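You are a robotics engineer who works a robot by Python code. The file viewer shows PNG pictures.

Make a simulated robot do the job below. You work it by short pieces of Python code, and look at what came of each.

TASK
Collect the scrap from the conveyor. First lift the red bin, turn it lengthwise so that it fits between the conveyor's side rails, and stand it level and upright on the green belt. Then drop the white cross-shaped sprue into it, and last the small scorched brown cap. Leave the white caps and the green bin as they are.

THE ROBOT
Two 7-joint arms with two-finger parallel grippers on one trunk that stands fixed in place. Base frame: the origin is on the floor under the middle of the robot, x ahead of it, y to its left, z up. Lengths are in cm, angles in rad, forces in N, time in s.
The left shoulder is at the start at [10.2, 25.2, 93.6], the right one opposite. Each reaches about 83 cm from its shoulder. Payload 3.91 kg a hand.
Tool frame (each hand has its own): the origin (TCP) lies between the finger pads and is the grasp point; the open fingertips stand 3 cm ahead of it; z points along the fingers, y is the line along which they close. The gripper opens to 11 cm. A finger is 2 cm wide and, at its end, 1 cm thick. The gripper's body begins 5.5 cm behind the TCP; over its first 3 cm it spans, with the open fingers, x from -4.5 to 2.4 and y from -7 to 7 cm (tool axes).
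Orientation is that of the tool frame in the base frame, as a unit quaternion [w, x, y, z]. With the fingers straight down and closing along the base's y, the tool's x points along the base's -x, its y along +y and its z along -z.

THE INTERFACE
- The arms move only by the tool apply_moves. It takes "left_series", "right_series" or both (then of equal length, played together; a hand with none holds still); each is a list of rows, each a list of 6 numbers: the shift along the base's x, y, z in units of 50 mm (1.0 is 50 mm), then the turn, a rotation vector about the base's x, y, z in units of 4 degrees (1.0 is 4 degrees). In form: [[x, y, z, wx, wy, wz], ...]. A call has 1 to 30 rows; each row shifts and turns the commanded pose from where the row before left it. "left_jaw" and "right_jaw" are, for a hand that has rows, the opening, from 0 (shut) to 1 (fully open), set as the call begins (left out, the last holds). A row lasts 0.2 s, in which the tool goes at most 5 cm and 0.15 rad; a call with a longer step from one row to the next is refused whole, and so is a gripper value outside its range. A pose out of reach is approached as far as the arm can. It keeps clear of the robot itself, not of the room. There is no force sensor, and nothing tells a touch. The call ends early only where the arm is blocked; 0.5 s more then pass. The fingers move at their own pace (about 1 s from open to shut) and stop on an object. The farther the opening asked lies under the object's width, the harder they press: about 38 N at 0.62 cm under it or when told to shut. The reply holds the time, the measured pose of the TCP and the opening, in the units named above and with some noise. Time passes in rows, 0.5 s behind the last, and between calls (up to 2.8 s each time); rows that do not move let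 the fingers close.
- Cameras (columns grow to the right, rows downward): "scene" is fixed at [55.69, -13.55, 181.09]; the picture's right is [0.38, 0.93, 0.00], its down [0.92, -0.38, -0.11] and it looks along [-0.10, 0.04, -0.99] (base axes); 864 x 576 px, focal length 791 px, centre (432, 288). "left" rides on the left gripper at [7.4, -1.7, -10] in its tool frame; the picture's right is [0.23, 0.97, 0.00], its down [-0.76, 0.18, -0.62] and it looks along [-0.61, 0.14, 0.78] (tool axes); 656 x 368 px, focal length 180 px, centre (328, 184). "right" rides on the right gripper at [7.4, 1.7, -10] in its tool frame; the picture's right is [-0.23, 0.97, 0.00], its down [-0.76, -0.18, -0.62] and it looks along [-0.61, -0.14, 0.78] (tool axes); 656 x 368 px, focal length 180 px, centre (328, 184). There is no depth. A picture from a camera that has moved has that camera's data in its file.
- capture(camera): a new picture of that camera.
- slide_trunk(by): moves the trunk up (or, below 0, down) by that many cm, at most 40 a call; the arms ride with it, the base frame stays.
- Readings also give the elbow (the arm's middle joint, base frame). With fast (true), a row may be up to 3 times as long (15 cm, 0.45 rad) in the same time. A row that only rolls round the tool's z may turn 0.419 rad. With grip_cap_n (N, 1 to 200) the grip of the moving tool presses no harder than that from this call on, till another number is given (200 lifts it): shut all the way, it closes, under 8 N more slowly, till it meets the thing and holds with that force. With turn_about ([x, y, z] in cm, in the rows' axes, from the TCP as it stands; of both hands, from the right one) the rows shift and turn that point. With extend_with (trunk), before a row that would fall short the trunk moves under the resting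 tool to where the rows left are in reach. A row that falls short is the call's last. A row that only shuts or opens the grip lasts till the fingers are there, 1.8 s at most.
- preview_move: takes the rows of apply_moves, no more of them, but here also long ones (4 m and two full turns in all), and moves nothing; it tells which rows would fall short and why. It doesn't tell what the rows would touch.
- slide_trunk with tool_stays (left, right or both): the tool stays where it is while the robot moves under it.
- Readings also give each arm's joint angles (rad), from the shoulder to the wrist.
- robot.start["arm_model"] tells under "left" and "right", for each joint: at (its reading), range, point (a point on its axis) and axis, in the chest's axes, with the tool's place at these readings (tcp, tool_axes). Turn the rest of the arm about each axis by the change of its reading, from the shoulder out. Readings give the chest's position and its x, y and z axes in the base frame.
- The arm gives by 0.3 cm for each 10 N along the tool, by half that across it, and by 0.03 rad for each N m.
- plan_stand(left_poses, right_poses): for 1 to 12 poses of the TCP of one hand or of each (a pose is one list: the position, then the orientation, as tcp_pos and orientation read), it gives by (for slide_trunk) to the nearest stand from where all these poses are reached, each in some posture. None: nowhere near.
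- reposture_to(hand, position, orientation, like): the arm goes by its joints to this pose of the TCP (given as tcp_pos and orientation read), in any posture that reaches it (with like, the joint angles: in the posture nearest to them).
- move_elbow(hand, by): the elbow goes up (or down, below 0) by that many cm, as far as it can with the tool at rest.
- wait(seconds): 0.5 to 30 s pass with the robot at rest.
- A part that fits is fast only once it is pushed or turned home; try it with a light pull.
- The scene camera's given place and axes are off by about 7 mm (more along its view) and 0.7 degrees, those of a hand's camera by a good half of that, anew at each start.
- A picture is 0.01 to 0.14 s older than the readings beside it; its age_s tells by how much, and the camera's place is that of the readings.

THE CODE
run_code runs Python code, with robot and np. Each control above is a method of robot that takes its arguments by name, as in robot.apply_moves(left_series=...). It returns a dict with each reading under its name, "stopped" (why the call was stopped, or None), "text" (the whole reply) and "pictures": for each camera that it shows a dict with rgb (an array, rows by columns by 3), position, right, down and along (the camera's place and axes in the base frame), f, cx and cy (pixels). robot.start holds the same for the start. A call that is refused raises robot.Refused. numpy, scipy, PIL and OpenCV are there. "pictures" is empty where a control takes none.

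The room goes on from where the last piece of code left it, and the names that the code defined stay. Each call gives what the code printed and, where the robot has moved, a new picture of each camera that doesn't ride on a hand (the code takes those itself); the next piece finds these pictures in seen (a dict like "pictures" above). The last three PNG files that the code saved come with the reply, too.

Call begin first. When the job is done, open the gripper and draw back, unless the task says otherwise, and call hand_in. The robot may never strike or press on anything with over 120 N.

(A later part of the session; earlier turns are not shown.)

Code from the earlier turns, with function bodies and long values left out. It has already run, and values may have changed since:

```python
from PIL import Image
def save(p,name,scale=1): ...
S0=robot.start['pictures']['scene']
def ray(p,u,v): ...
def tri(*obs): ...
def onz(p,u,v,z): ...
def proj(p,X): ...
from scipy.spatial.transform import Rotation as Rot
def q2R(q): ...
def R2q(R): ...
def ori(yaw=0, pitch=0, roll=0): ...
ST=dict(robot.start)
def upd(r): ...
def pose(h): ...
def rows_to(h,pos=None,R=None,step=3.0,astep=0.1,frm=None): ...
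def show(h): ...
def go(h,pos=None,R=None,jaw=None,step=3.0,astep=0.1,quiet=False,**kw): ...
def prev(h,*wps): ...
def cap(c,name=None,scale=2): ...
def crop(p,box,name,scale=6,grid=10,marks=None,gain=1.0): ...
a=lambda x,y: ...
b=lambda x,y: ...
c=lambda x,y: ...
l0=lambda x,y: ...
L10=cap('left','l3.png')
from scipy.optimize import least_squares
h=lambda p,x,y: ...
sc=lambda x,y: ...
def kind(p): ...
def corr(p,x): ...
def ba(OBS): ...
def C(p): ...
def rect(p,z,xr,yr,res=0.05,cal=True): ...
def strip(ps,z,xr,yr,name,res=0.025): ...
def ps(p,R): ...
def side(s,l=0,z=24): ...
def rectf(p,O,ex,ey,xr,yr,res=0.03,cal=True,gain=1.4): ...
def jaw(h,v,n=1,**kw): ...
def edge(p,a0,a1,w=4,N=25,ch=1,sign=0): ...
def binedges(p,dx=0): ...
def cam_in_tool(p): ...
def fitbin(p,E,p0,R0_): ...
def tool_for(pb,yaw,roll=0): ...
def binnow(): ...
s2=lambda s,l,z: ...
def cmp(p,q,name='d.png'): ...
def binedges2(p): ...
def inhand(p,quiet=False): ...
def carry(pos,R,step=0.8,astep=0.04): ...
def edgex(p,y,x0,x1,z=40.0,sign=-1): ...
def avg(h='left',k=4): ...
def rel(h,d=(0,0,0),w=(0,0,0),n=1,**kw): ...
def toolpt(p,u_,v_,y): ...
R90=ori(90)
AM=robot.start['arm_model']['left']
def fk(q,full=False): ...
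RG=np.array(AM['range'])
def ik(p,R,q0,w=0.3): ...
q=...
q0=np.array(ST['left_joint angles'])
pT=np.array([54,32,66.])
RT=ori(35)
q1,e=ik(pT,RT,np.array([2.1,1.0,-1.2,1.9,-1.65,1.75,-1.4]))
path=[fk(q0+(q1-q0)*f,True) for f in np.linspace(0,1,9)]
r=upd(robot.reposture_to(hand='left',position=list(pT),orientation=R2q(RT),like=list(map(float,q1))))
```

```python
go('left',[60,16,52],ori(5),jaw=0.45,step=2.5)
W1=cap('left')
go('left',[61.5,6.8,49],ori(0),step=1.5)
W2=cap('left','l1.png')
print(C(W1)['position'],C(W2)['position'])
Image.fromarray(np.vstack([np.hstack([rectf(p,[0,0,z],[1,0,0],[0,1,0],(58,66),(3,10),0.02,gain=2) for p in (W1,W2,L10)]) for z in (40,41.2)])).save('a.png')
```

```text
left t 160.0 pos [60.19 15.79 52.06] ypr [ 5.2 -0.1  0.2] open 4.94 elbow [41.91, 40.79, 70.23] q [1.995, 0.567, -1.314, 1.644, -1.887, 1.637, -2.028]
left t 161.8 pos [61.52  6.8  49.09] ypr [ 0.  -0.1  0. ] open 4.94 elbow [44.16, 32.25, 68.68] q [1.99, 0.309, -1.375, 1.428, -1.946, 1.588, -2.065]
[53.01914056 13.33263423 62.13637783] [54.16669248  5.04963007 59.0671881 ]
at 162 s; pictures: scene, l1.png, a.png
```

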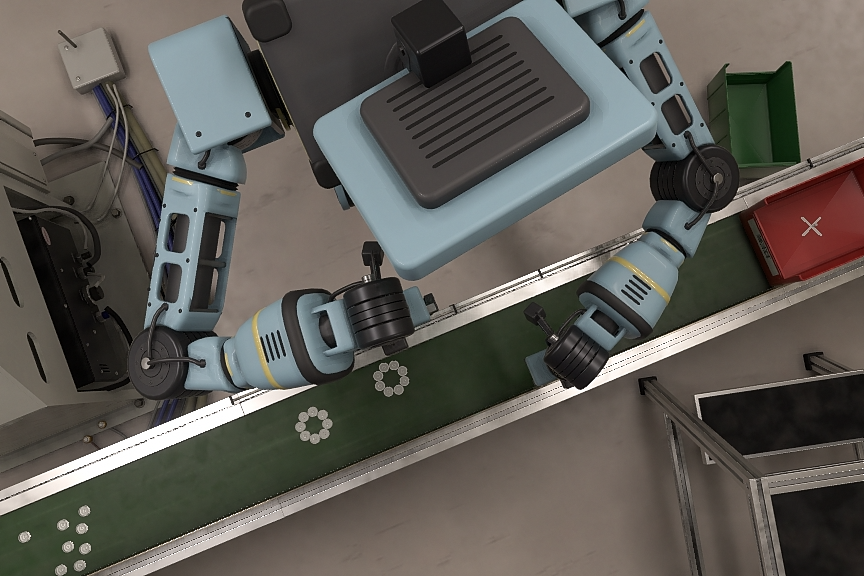

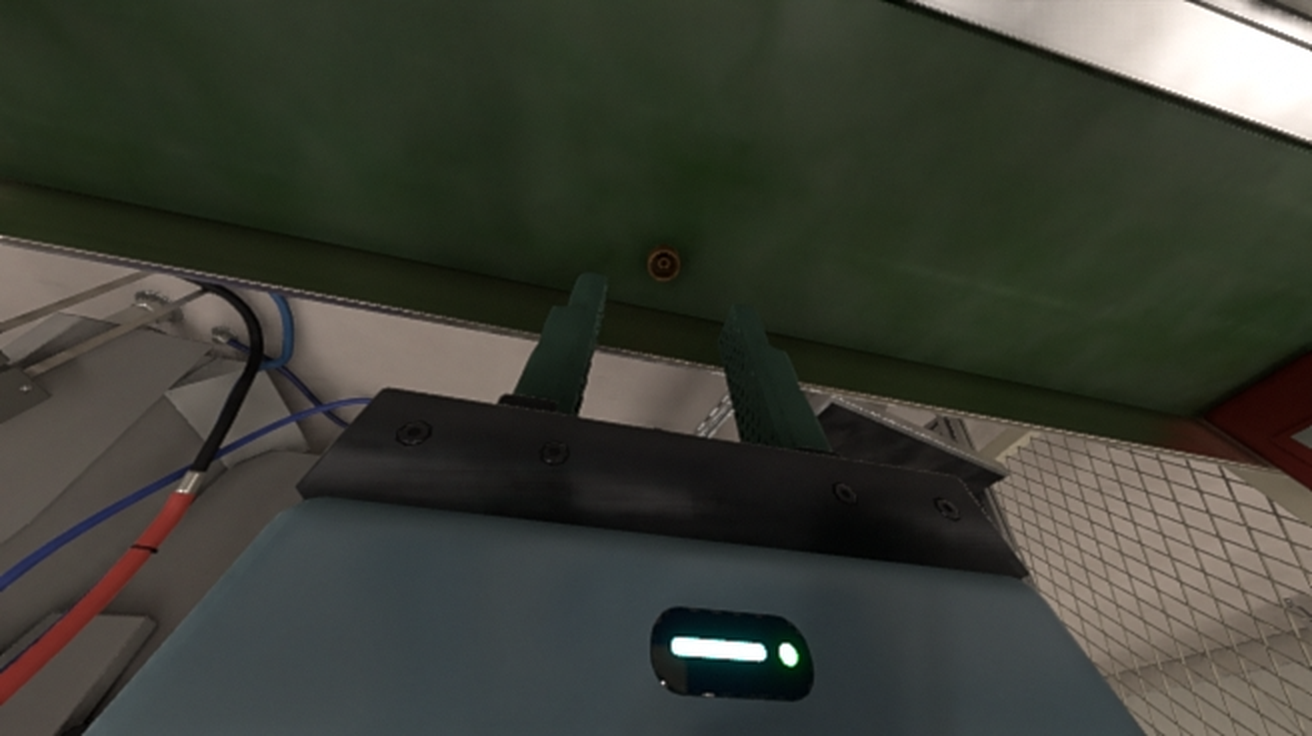

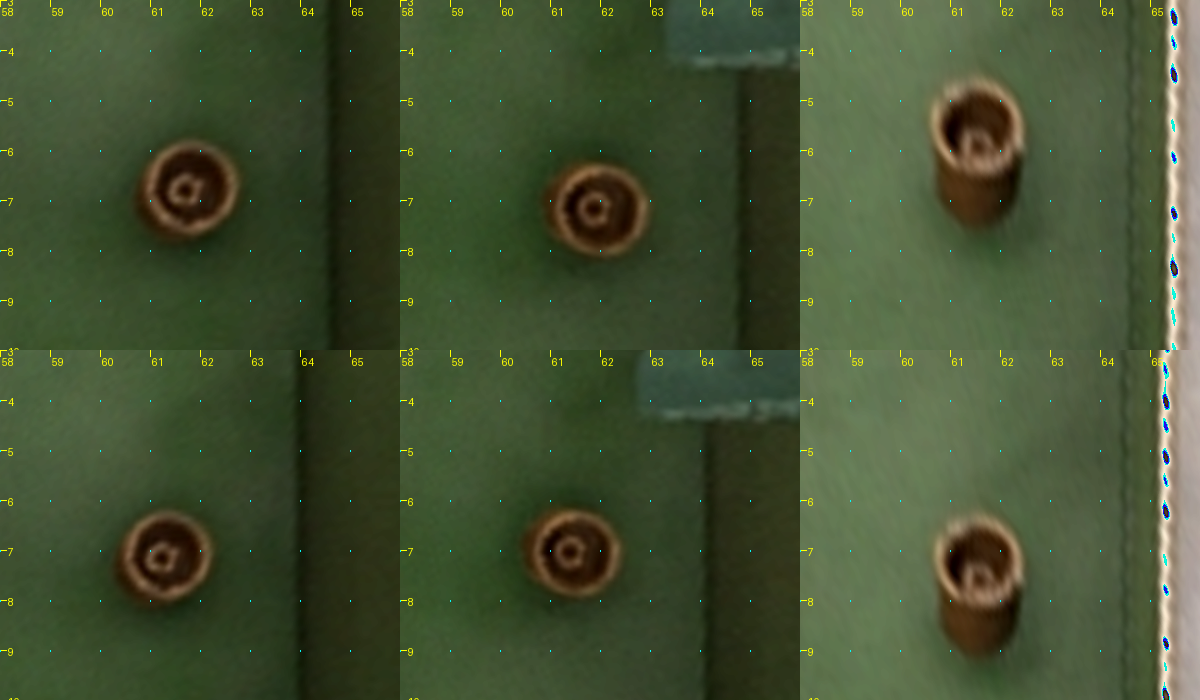

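```python
CP=np.array([61.5,7.0,40.0])
go('left',CP+[0,0,4.6],ori(0),jaw=0.36,step=0.8,quiet=True);avg(k=2);show('left')
p,_=pose('left');rel('left',CP+[0,0,3.2]-p,n=4);avg(k=2);show('left')
W3=cap('left')
crop(C(W3),(280,100,390,220),'a.png',7,marks=[CP+[0,0,0.0],CP+[0,0,1.1]],gain=1.8)
```

```text
left t 164.4 pos [61.36   7.16  44.505] ypr [ 0.  -0.1 -0.1] open 3.95 elbow [43.79, 31.92, 66.56] q [1.93, 0.297, -1.412, 1.363, -1.993, 1.503, -2.094]
left t 166.4 pos [61.58   6.97  43.305] ypr [ 0.  -0.2 -0.1] open 3.95 elbow [43.67, 31.7, 66.58] q [1.916, 0.284, -1.421, 1.326, -2.004, 1.478, -2.112]
at 166 s; pictures: scene, a.png
```

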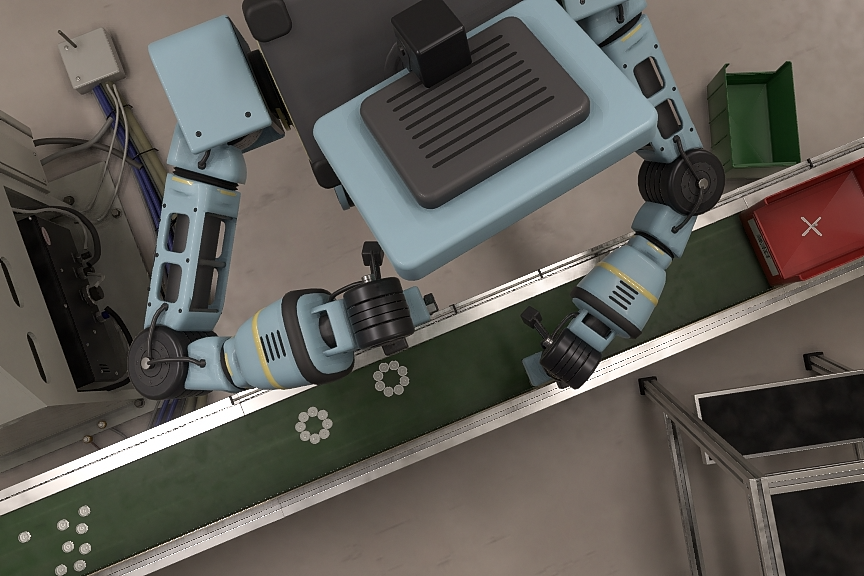

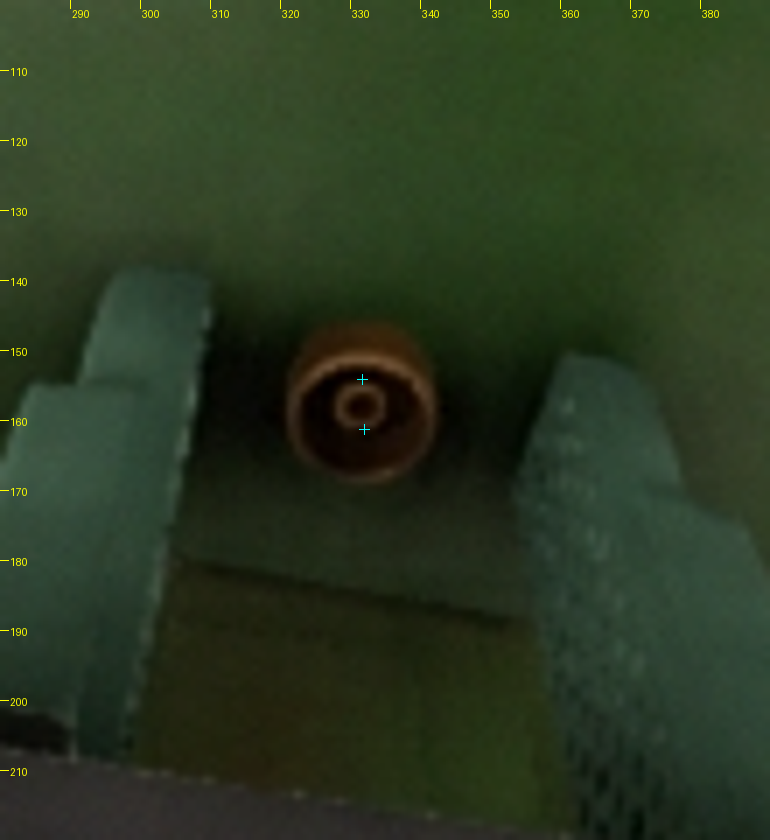

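```python
rel('left',(-0.08,0,-0.12),n=2)
jaw('left',0.0,n=5,grip_cap_n=15)
W4=cap('left')
rel('left',(0,0,3),n=6);show('left')
W5=cap('left')
crop(W4,(280,100,390,220),'a.png',6,gain=1.8)
crop(W5,(280,100,390,220),'b.png',6,gain=1.8)
prev('left',([58,8,54],ori(0)),([57.4,25,54],ori(45)),([57.4,40,54],R90),([57.4,54.5,54],R90),([57.4,54.5,48.6],R90))
```

```text
left t 169.7 pos [61.56  7.09 42.98] ypr [-0.   0.1 -0.6] open 1.52 elbow [43.32, 31.53, 66.03] q [1.911, 0.288, -1.419, 1.328, -2.0, 1.471, -2.115]
left t 171.3 pos [61.6   6.92 45.97] ypr [-0.   0.1 -0.5] open 1.52 elbow [44.01, 32.23, 67.59] q [1.951, 0.304, -1.398, 1.381, -1.969, 1.525, -2.091]
8 every row is in reach
at 171 s; pictures: scene, a.png, b.png
```

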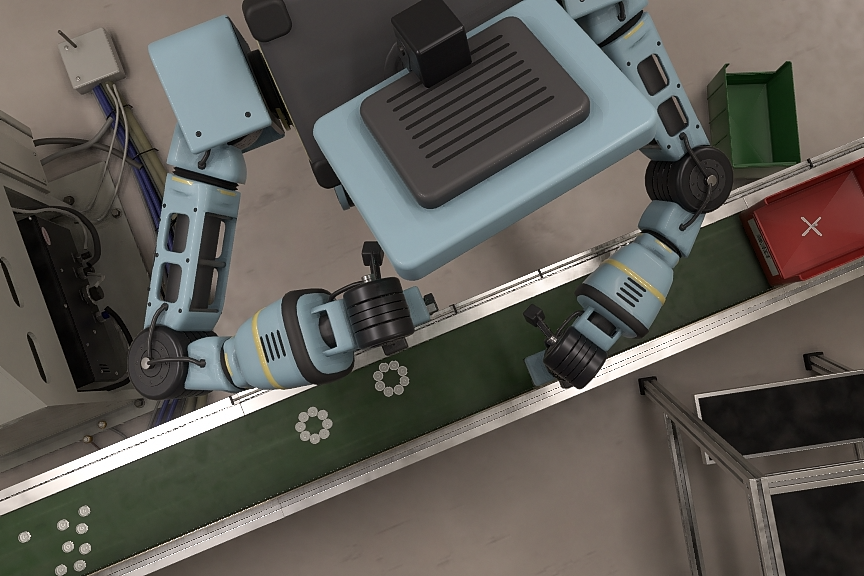

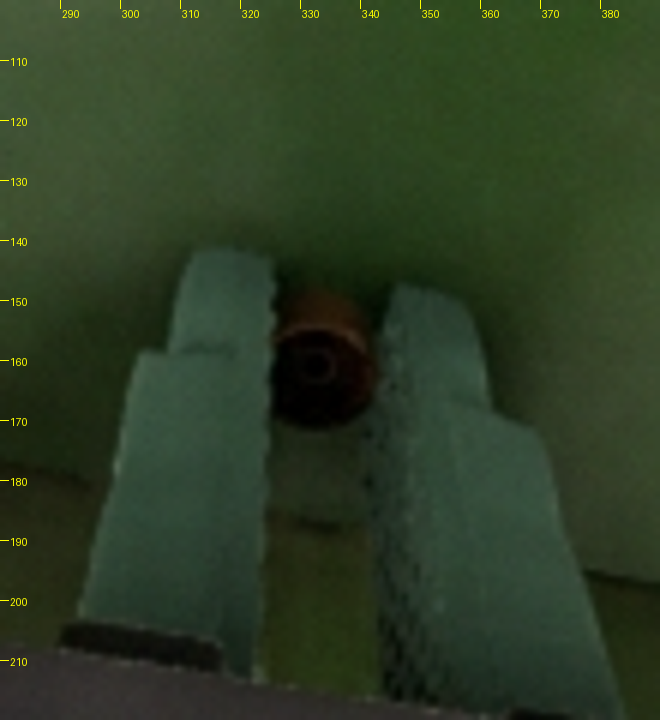

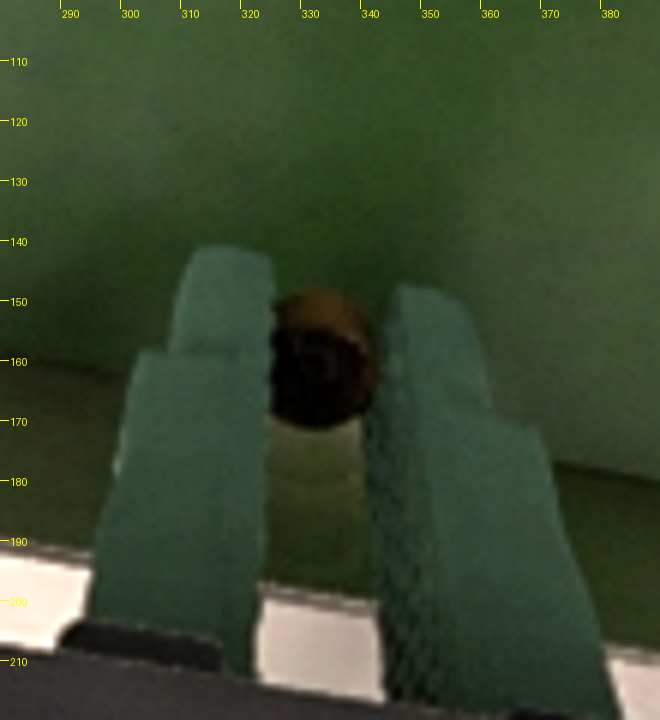

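```python
for p_,R_ in (([58,8,53],ori(0)),([57.4,25,54],ori(45)),([57.4,40,54],R90),([57.4,54.8,54],R90),([57.4,54.8,48.6],R90)):
    go('left',p_,R_,step=1.0,astep=0.06)
    assert ST['left_opening']>1.2 and np.linalg.norm(pose('left')[0]-p_)<0.8
W6=cap('left','l1.png')
```

```text
left t 173.3 pos [57.88  8.08 53.21] ypr [ 0.1 -0.2 -0. ] open 1.52 elbow [44.16, 35.5, 69.83] q [2.023, 0.403, -1.347, 1.653, -1.892, 1.672, -1.944]
left t 177.1 pos [57.42 25.2  54.09] ypr [44.8  0.2  0.2] open 1.52 elbow [36.76, 47.51, 70.61] q [1.932, 0.826, -1.203, 1.817, -1.847, 1.674, -1.438]
left t 180.6 pos [57.5  40.02 53.82] ypr [90.2 -0.2  0.2] open 1.52 elbow [29.87, 53.78, 72.56] q [1.838, 1.096, -1.086, 1.712, -1.806, 1.604, -1.016]
left t 183.9 pos [57.13 54.81 54.06] ypr [90.2  0.  -0.3] open 1.52 elbow [26.32, 55.71, 74.91] q [1.836, 1.236, -1.068, 1.403, -1.737, 1.527, -1.443]
left t 185.6 pos [57.43 54.75 48.55] ypr [89.5 -0.2  0.2] open 1.52 elbow [27.14, 54.77, 72.73] q [1.759, 1.182, -1.093, 1.33, -1.766, 1.424, -1.47]
at 186 s; pictures: scene, l1.png
```

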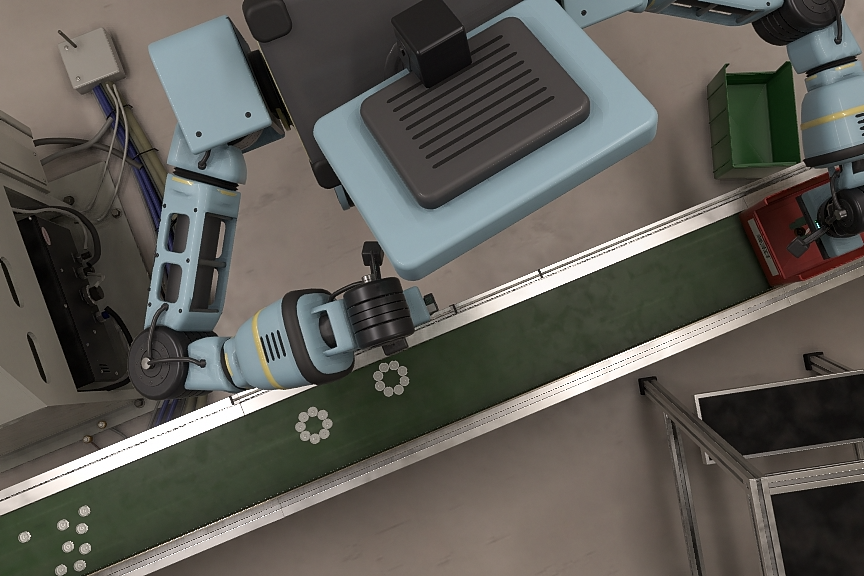

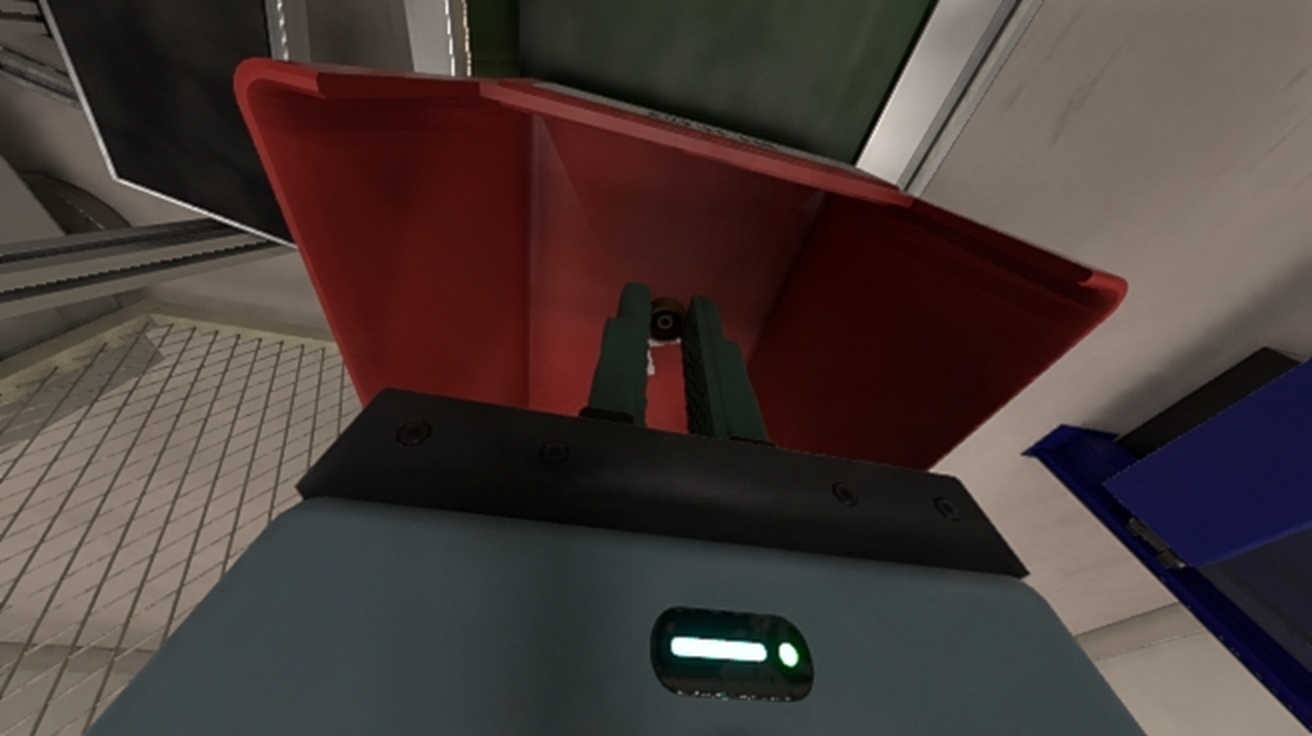

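```python
jaw('left',0.36,n=4)
go('left',[57.4,55,62],R90,step=1.5)
go('left',[55.7,61,64],ori(90,12),jaw=1.0,step=2)
W7=cap('left','l1.png')
Image.fromarray(np.hstack([rectf(W7,[0,0,z],[1,0,0],[0,1,0],(47,68),(45,75),0.035) for z in (40.5,52.45)])).save('a.png')
```

```text
left t 186.7 pos [57.42 54.75 48.56] ypr [89.5 -0.2  0.2] open 3.93 elbow [27.14, 54.77, 72.73] q [1.759, 1.182, -1.093, 1.33, -1.766, 1.424, -1.47]
left t 188.9 pos [57.45 55.09 62.01] ypr [90.1  0.4 -0.2] open 3.93 elbow [26.61, 55.75, 77.16] q [1.986, 1.239, -1.028, 1.403, -1.716, 1.716, -1.45]
left t 190.2 pos [55.76 60.86 63.96] ypr [89.7 11.9  0. ] open 11.01 elbow [26.48, 55.92, 77.38] q [2.021, 1.248, -0.969, 1.103, -1.581, 1.794, -1.735]
at 190 s; pictures: scene, l1.png, a.png
```

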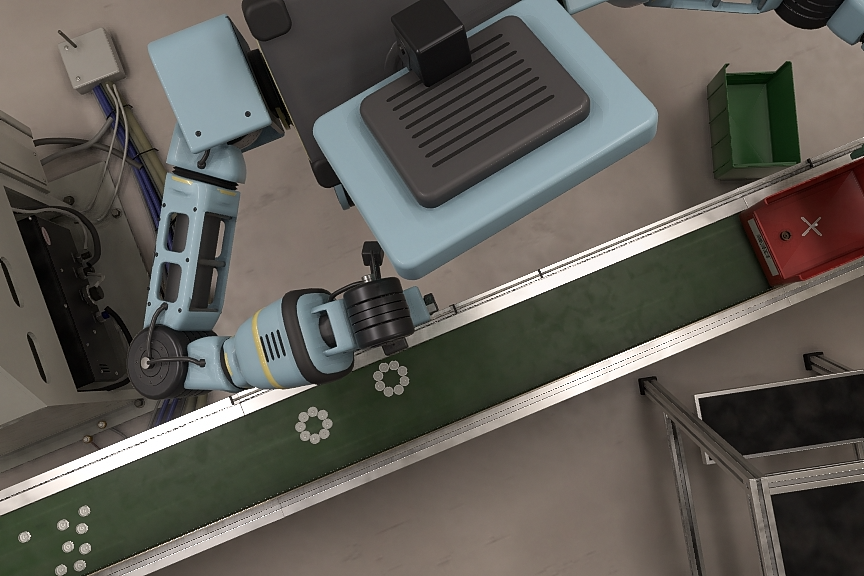

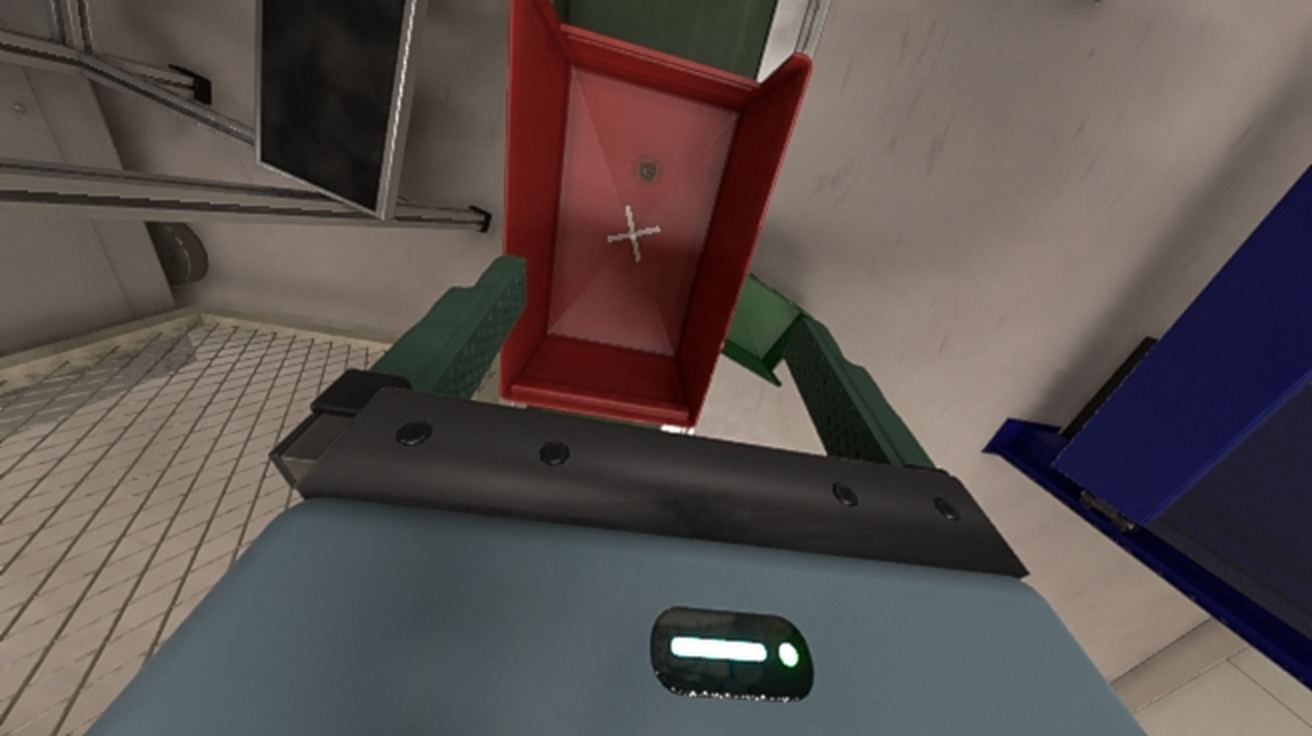

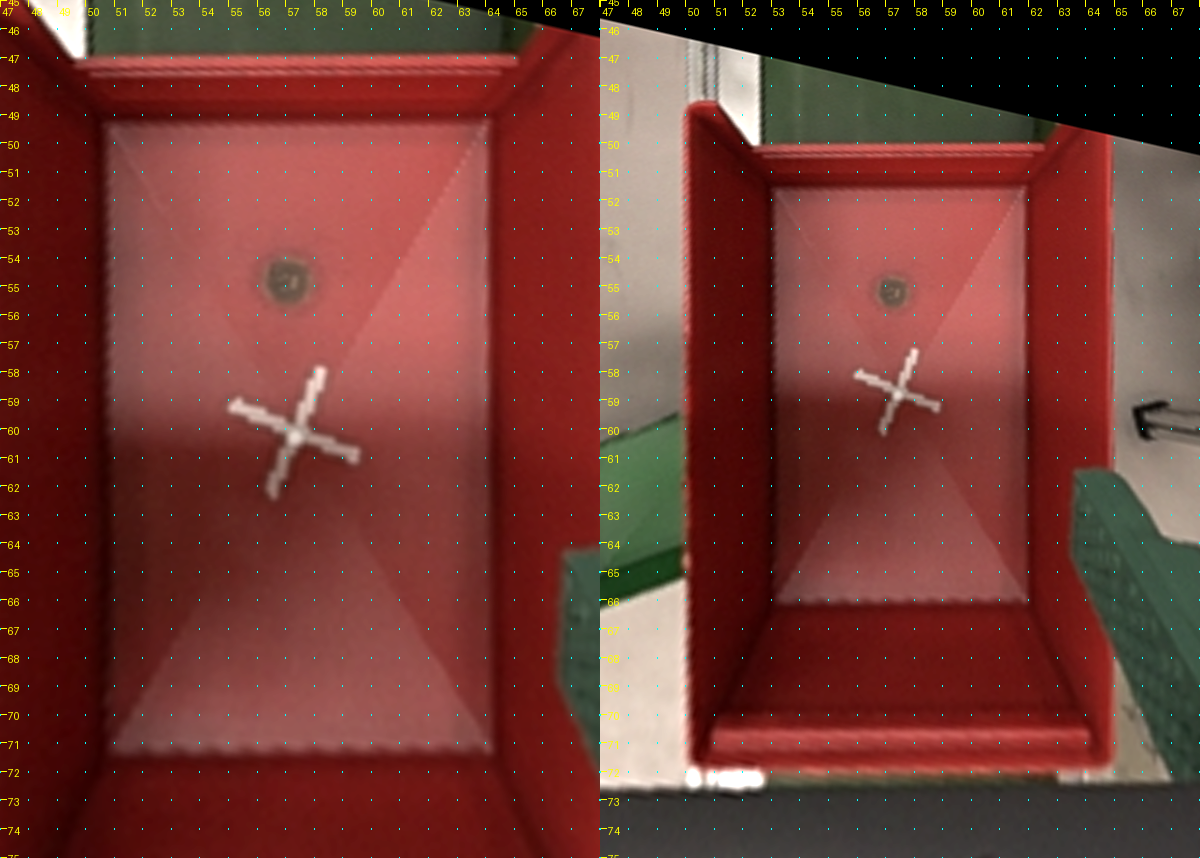

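```python
r=prev('left',([44,42,68],ori(60)))
assert 'every row' in r['text']
go('left',[44,42,68],ori(60),step=2)
upd(robot.wait(seconds=2));show('right')
SF=cap('scene')
Image.fromarray(np.dstack([S0['rgb'][...,1],SF['rgb'][...,1],SF['rgb'][...,1]])).resize((1296,864),Image.BICUBIC).save('d.png')
crop(SF,(720,140,864,310),'a.png',5,gain=1.4,grid=0)
```

```text
3 every row is in reach
left t 193.0 pos [43.83 42.09 68.09] ypr [60.4 -0.2 -0.1] open 11.01 elbow [18.4, 58.19, 80.66] q [1.922, 1.517, -0.881, 2.182, -1.456, 1.775, -1.419]
right t 195.0 pos [ 47.02 -15.99  69.91] ypr [0.  0.1 0. ] open 10.98 elbow [41.57, -43.24, 75.77] q [2.15, 0.653, -1.025, 2.164, -1.489, 2.007, -1.66]
at 195 s; pictures: scene, d.png, a.png
```

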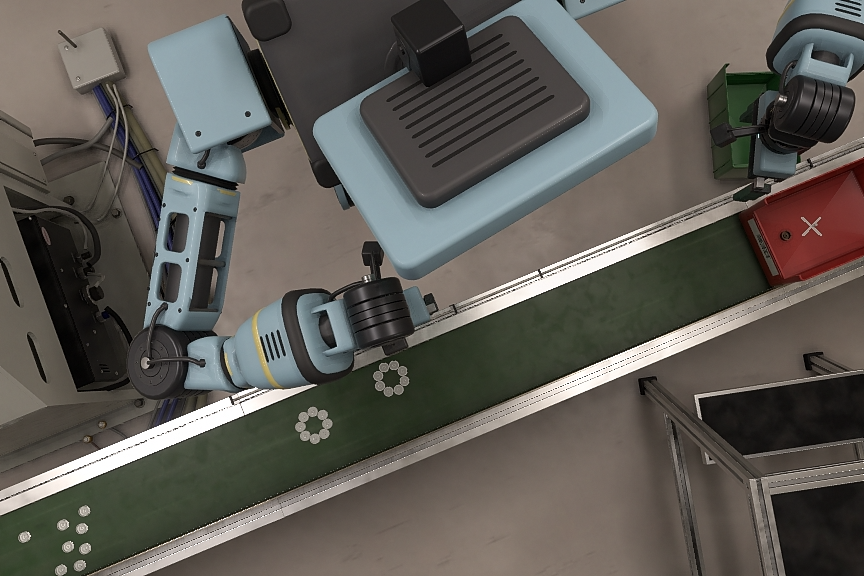

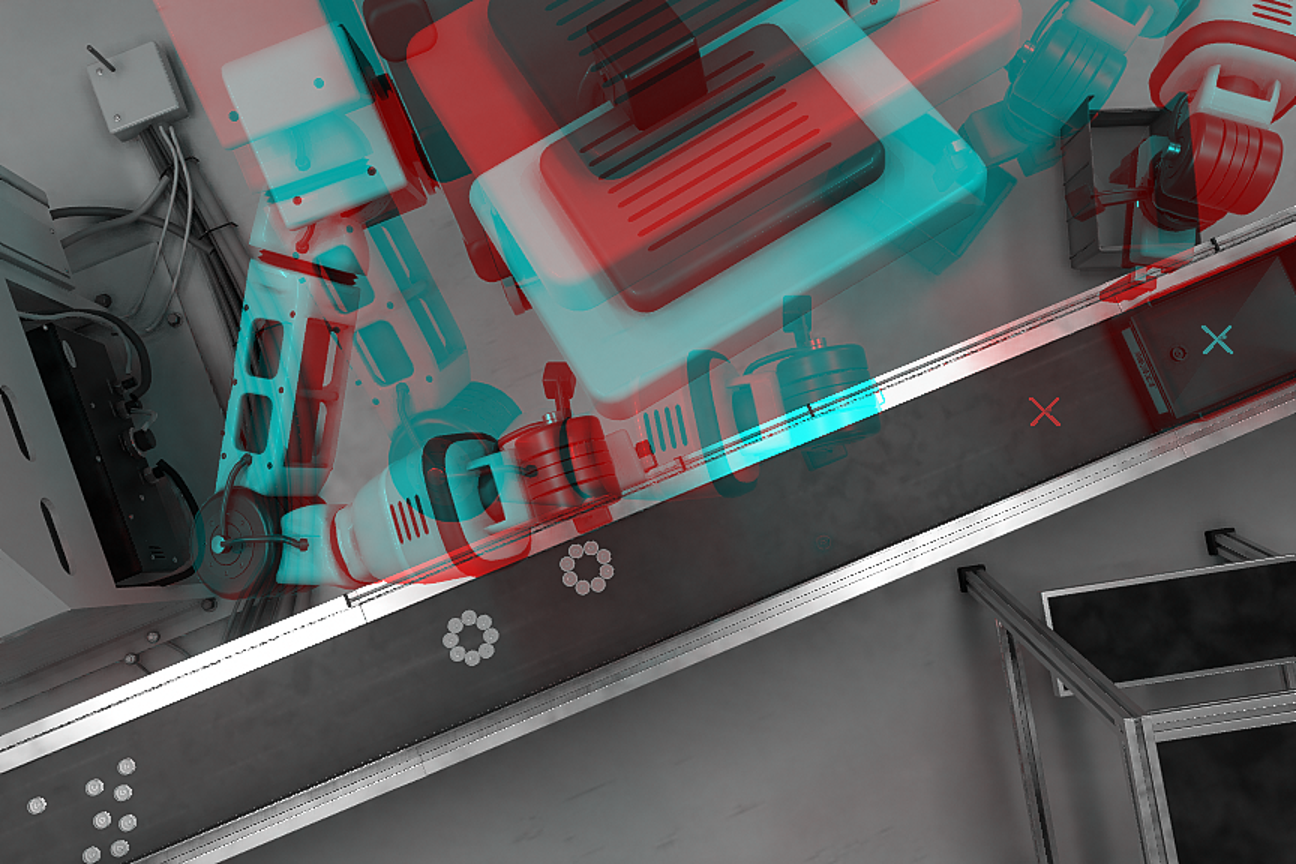

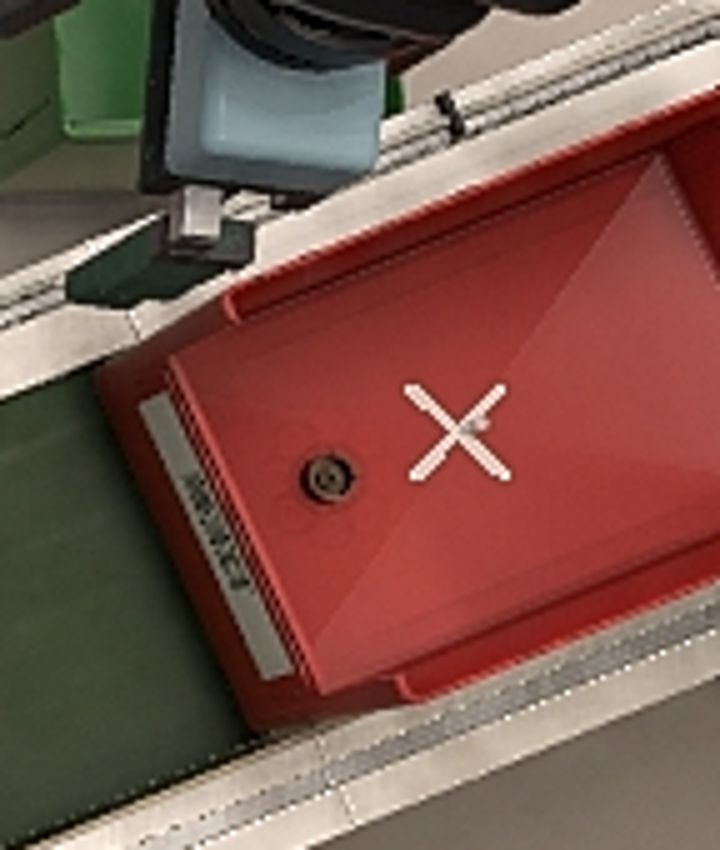

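Request:
hand_in()

```text
Handed in.
```

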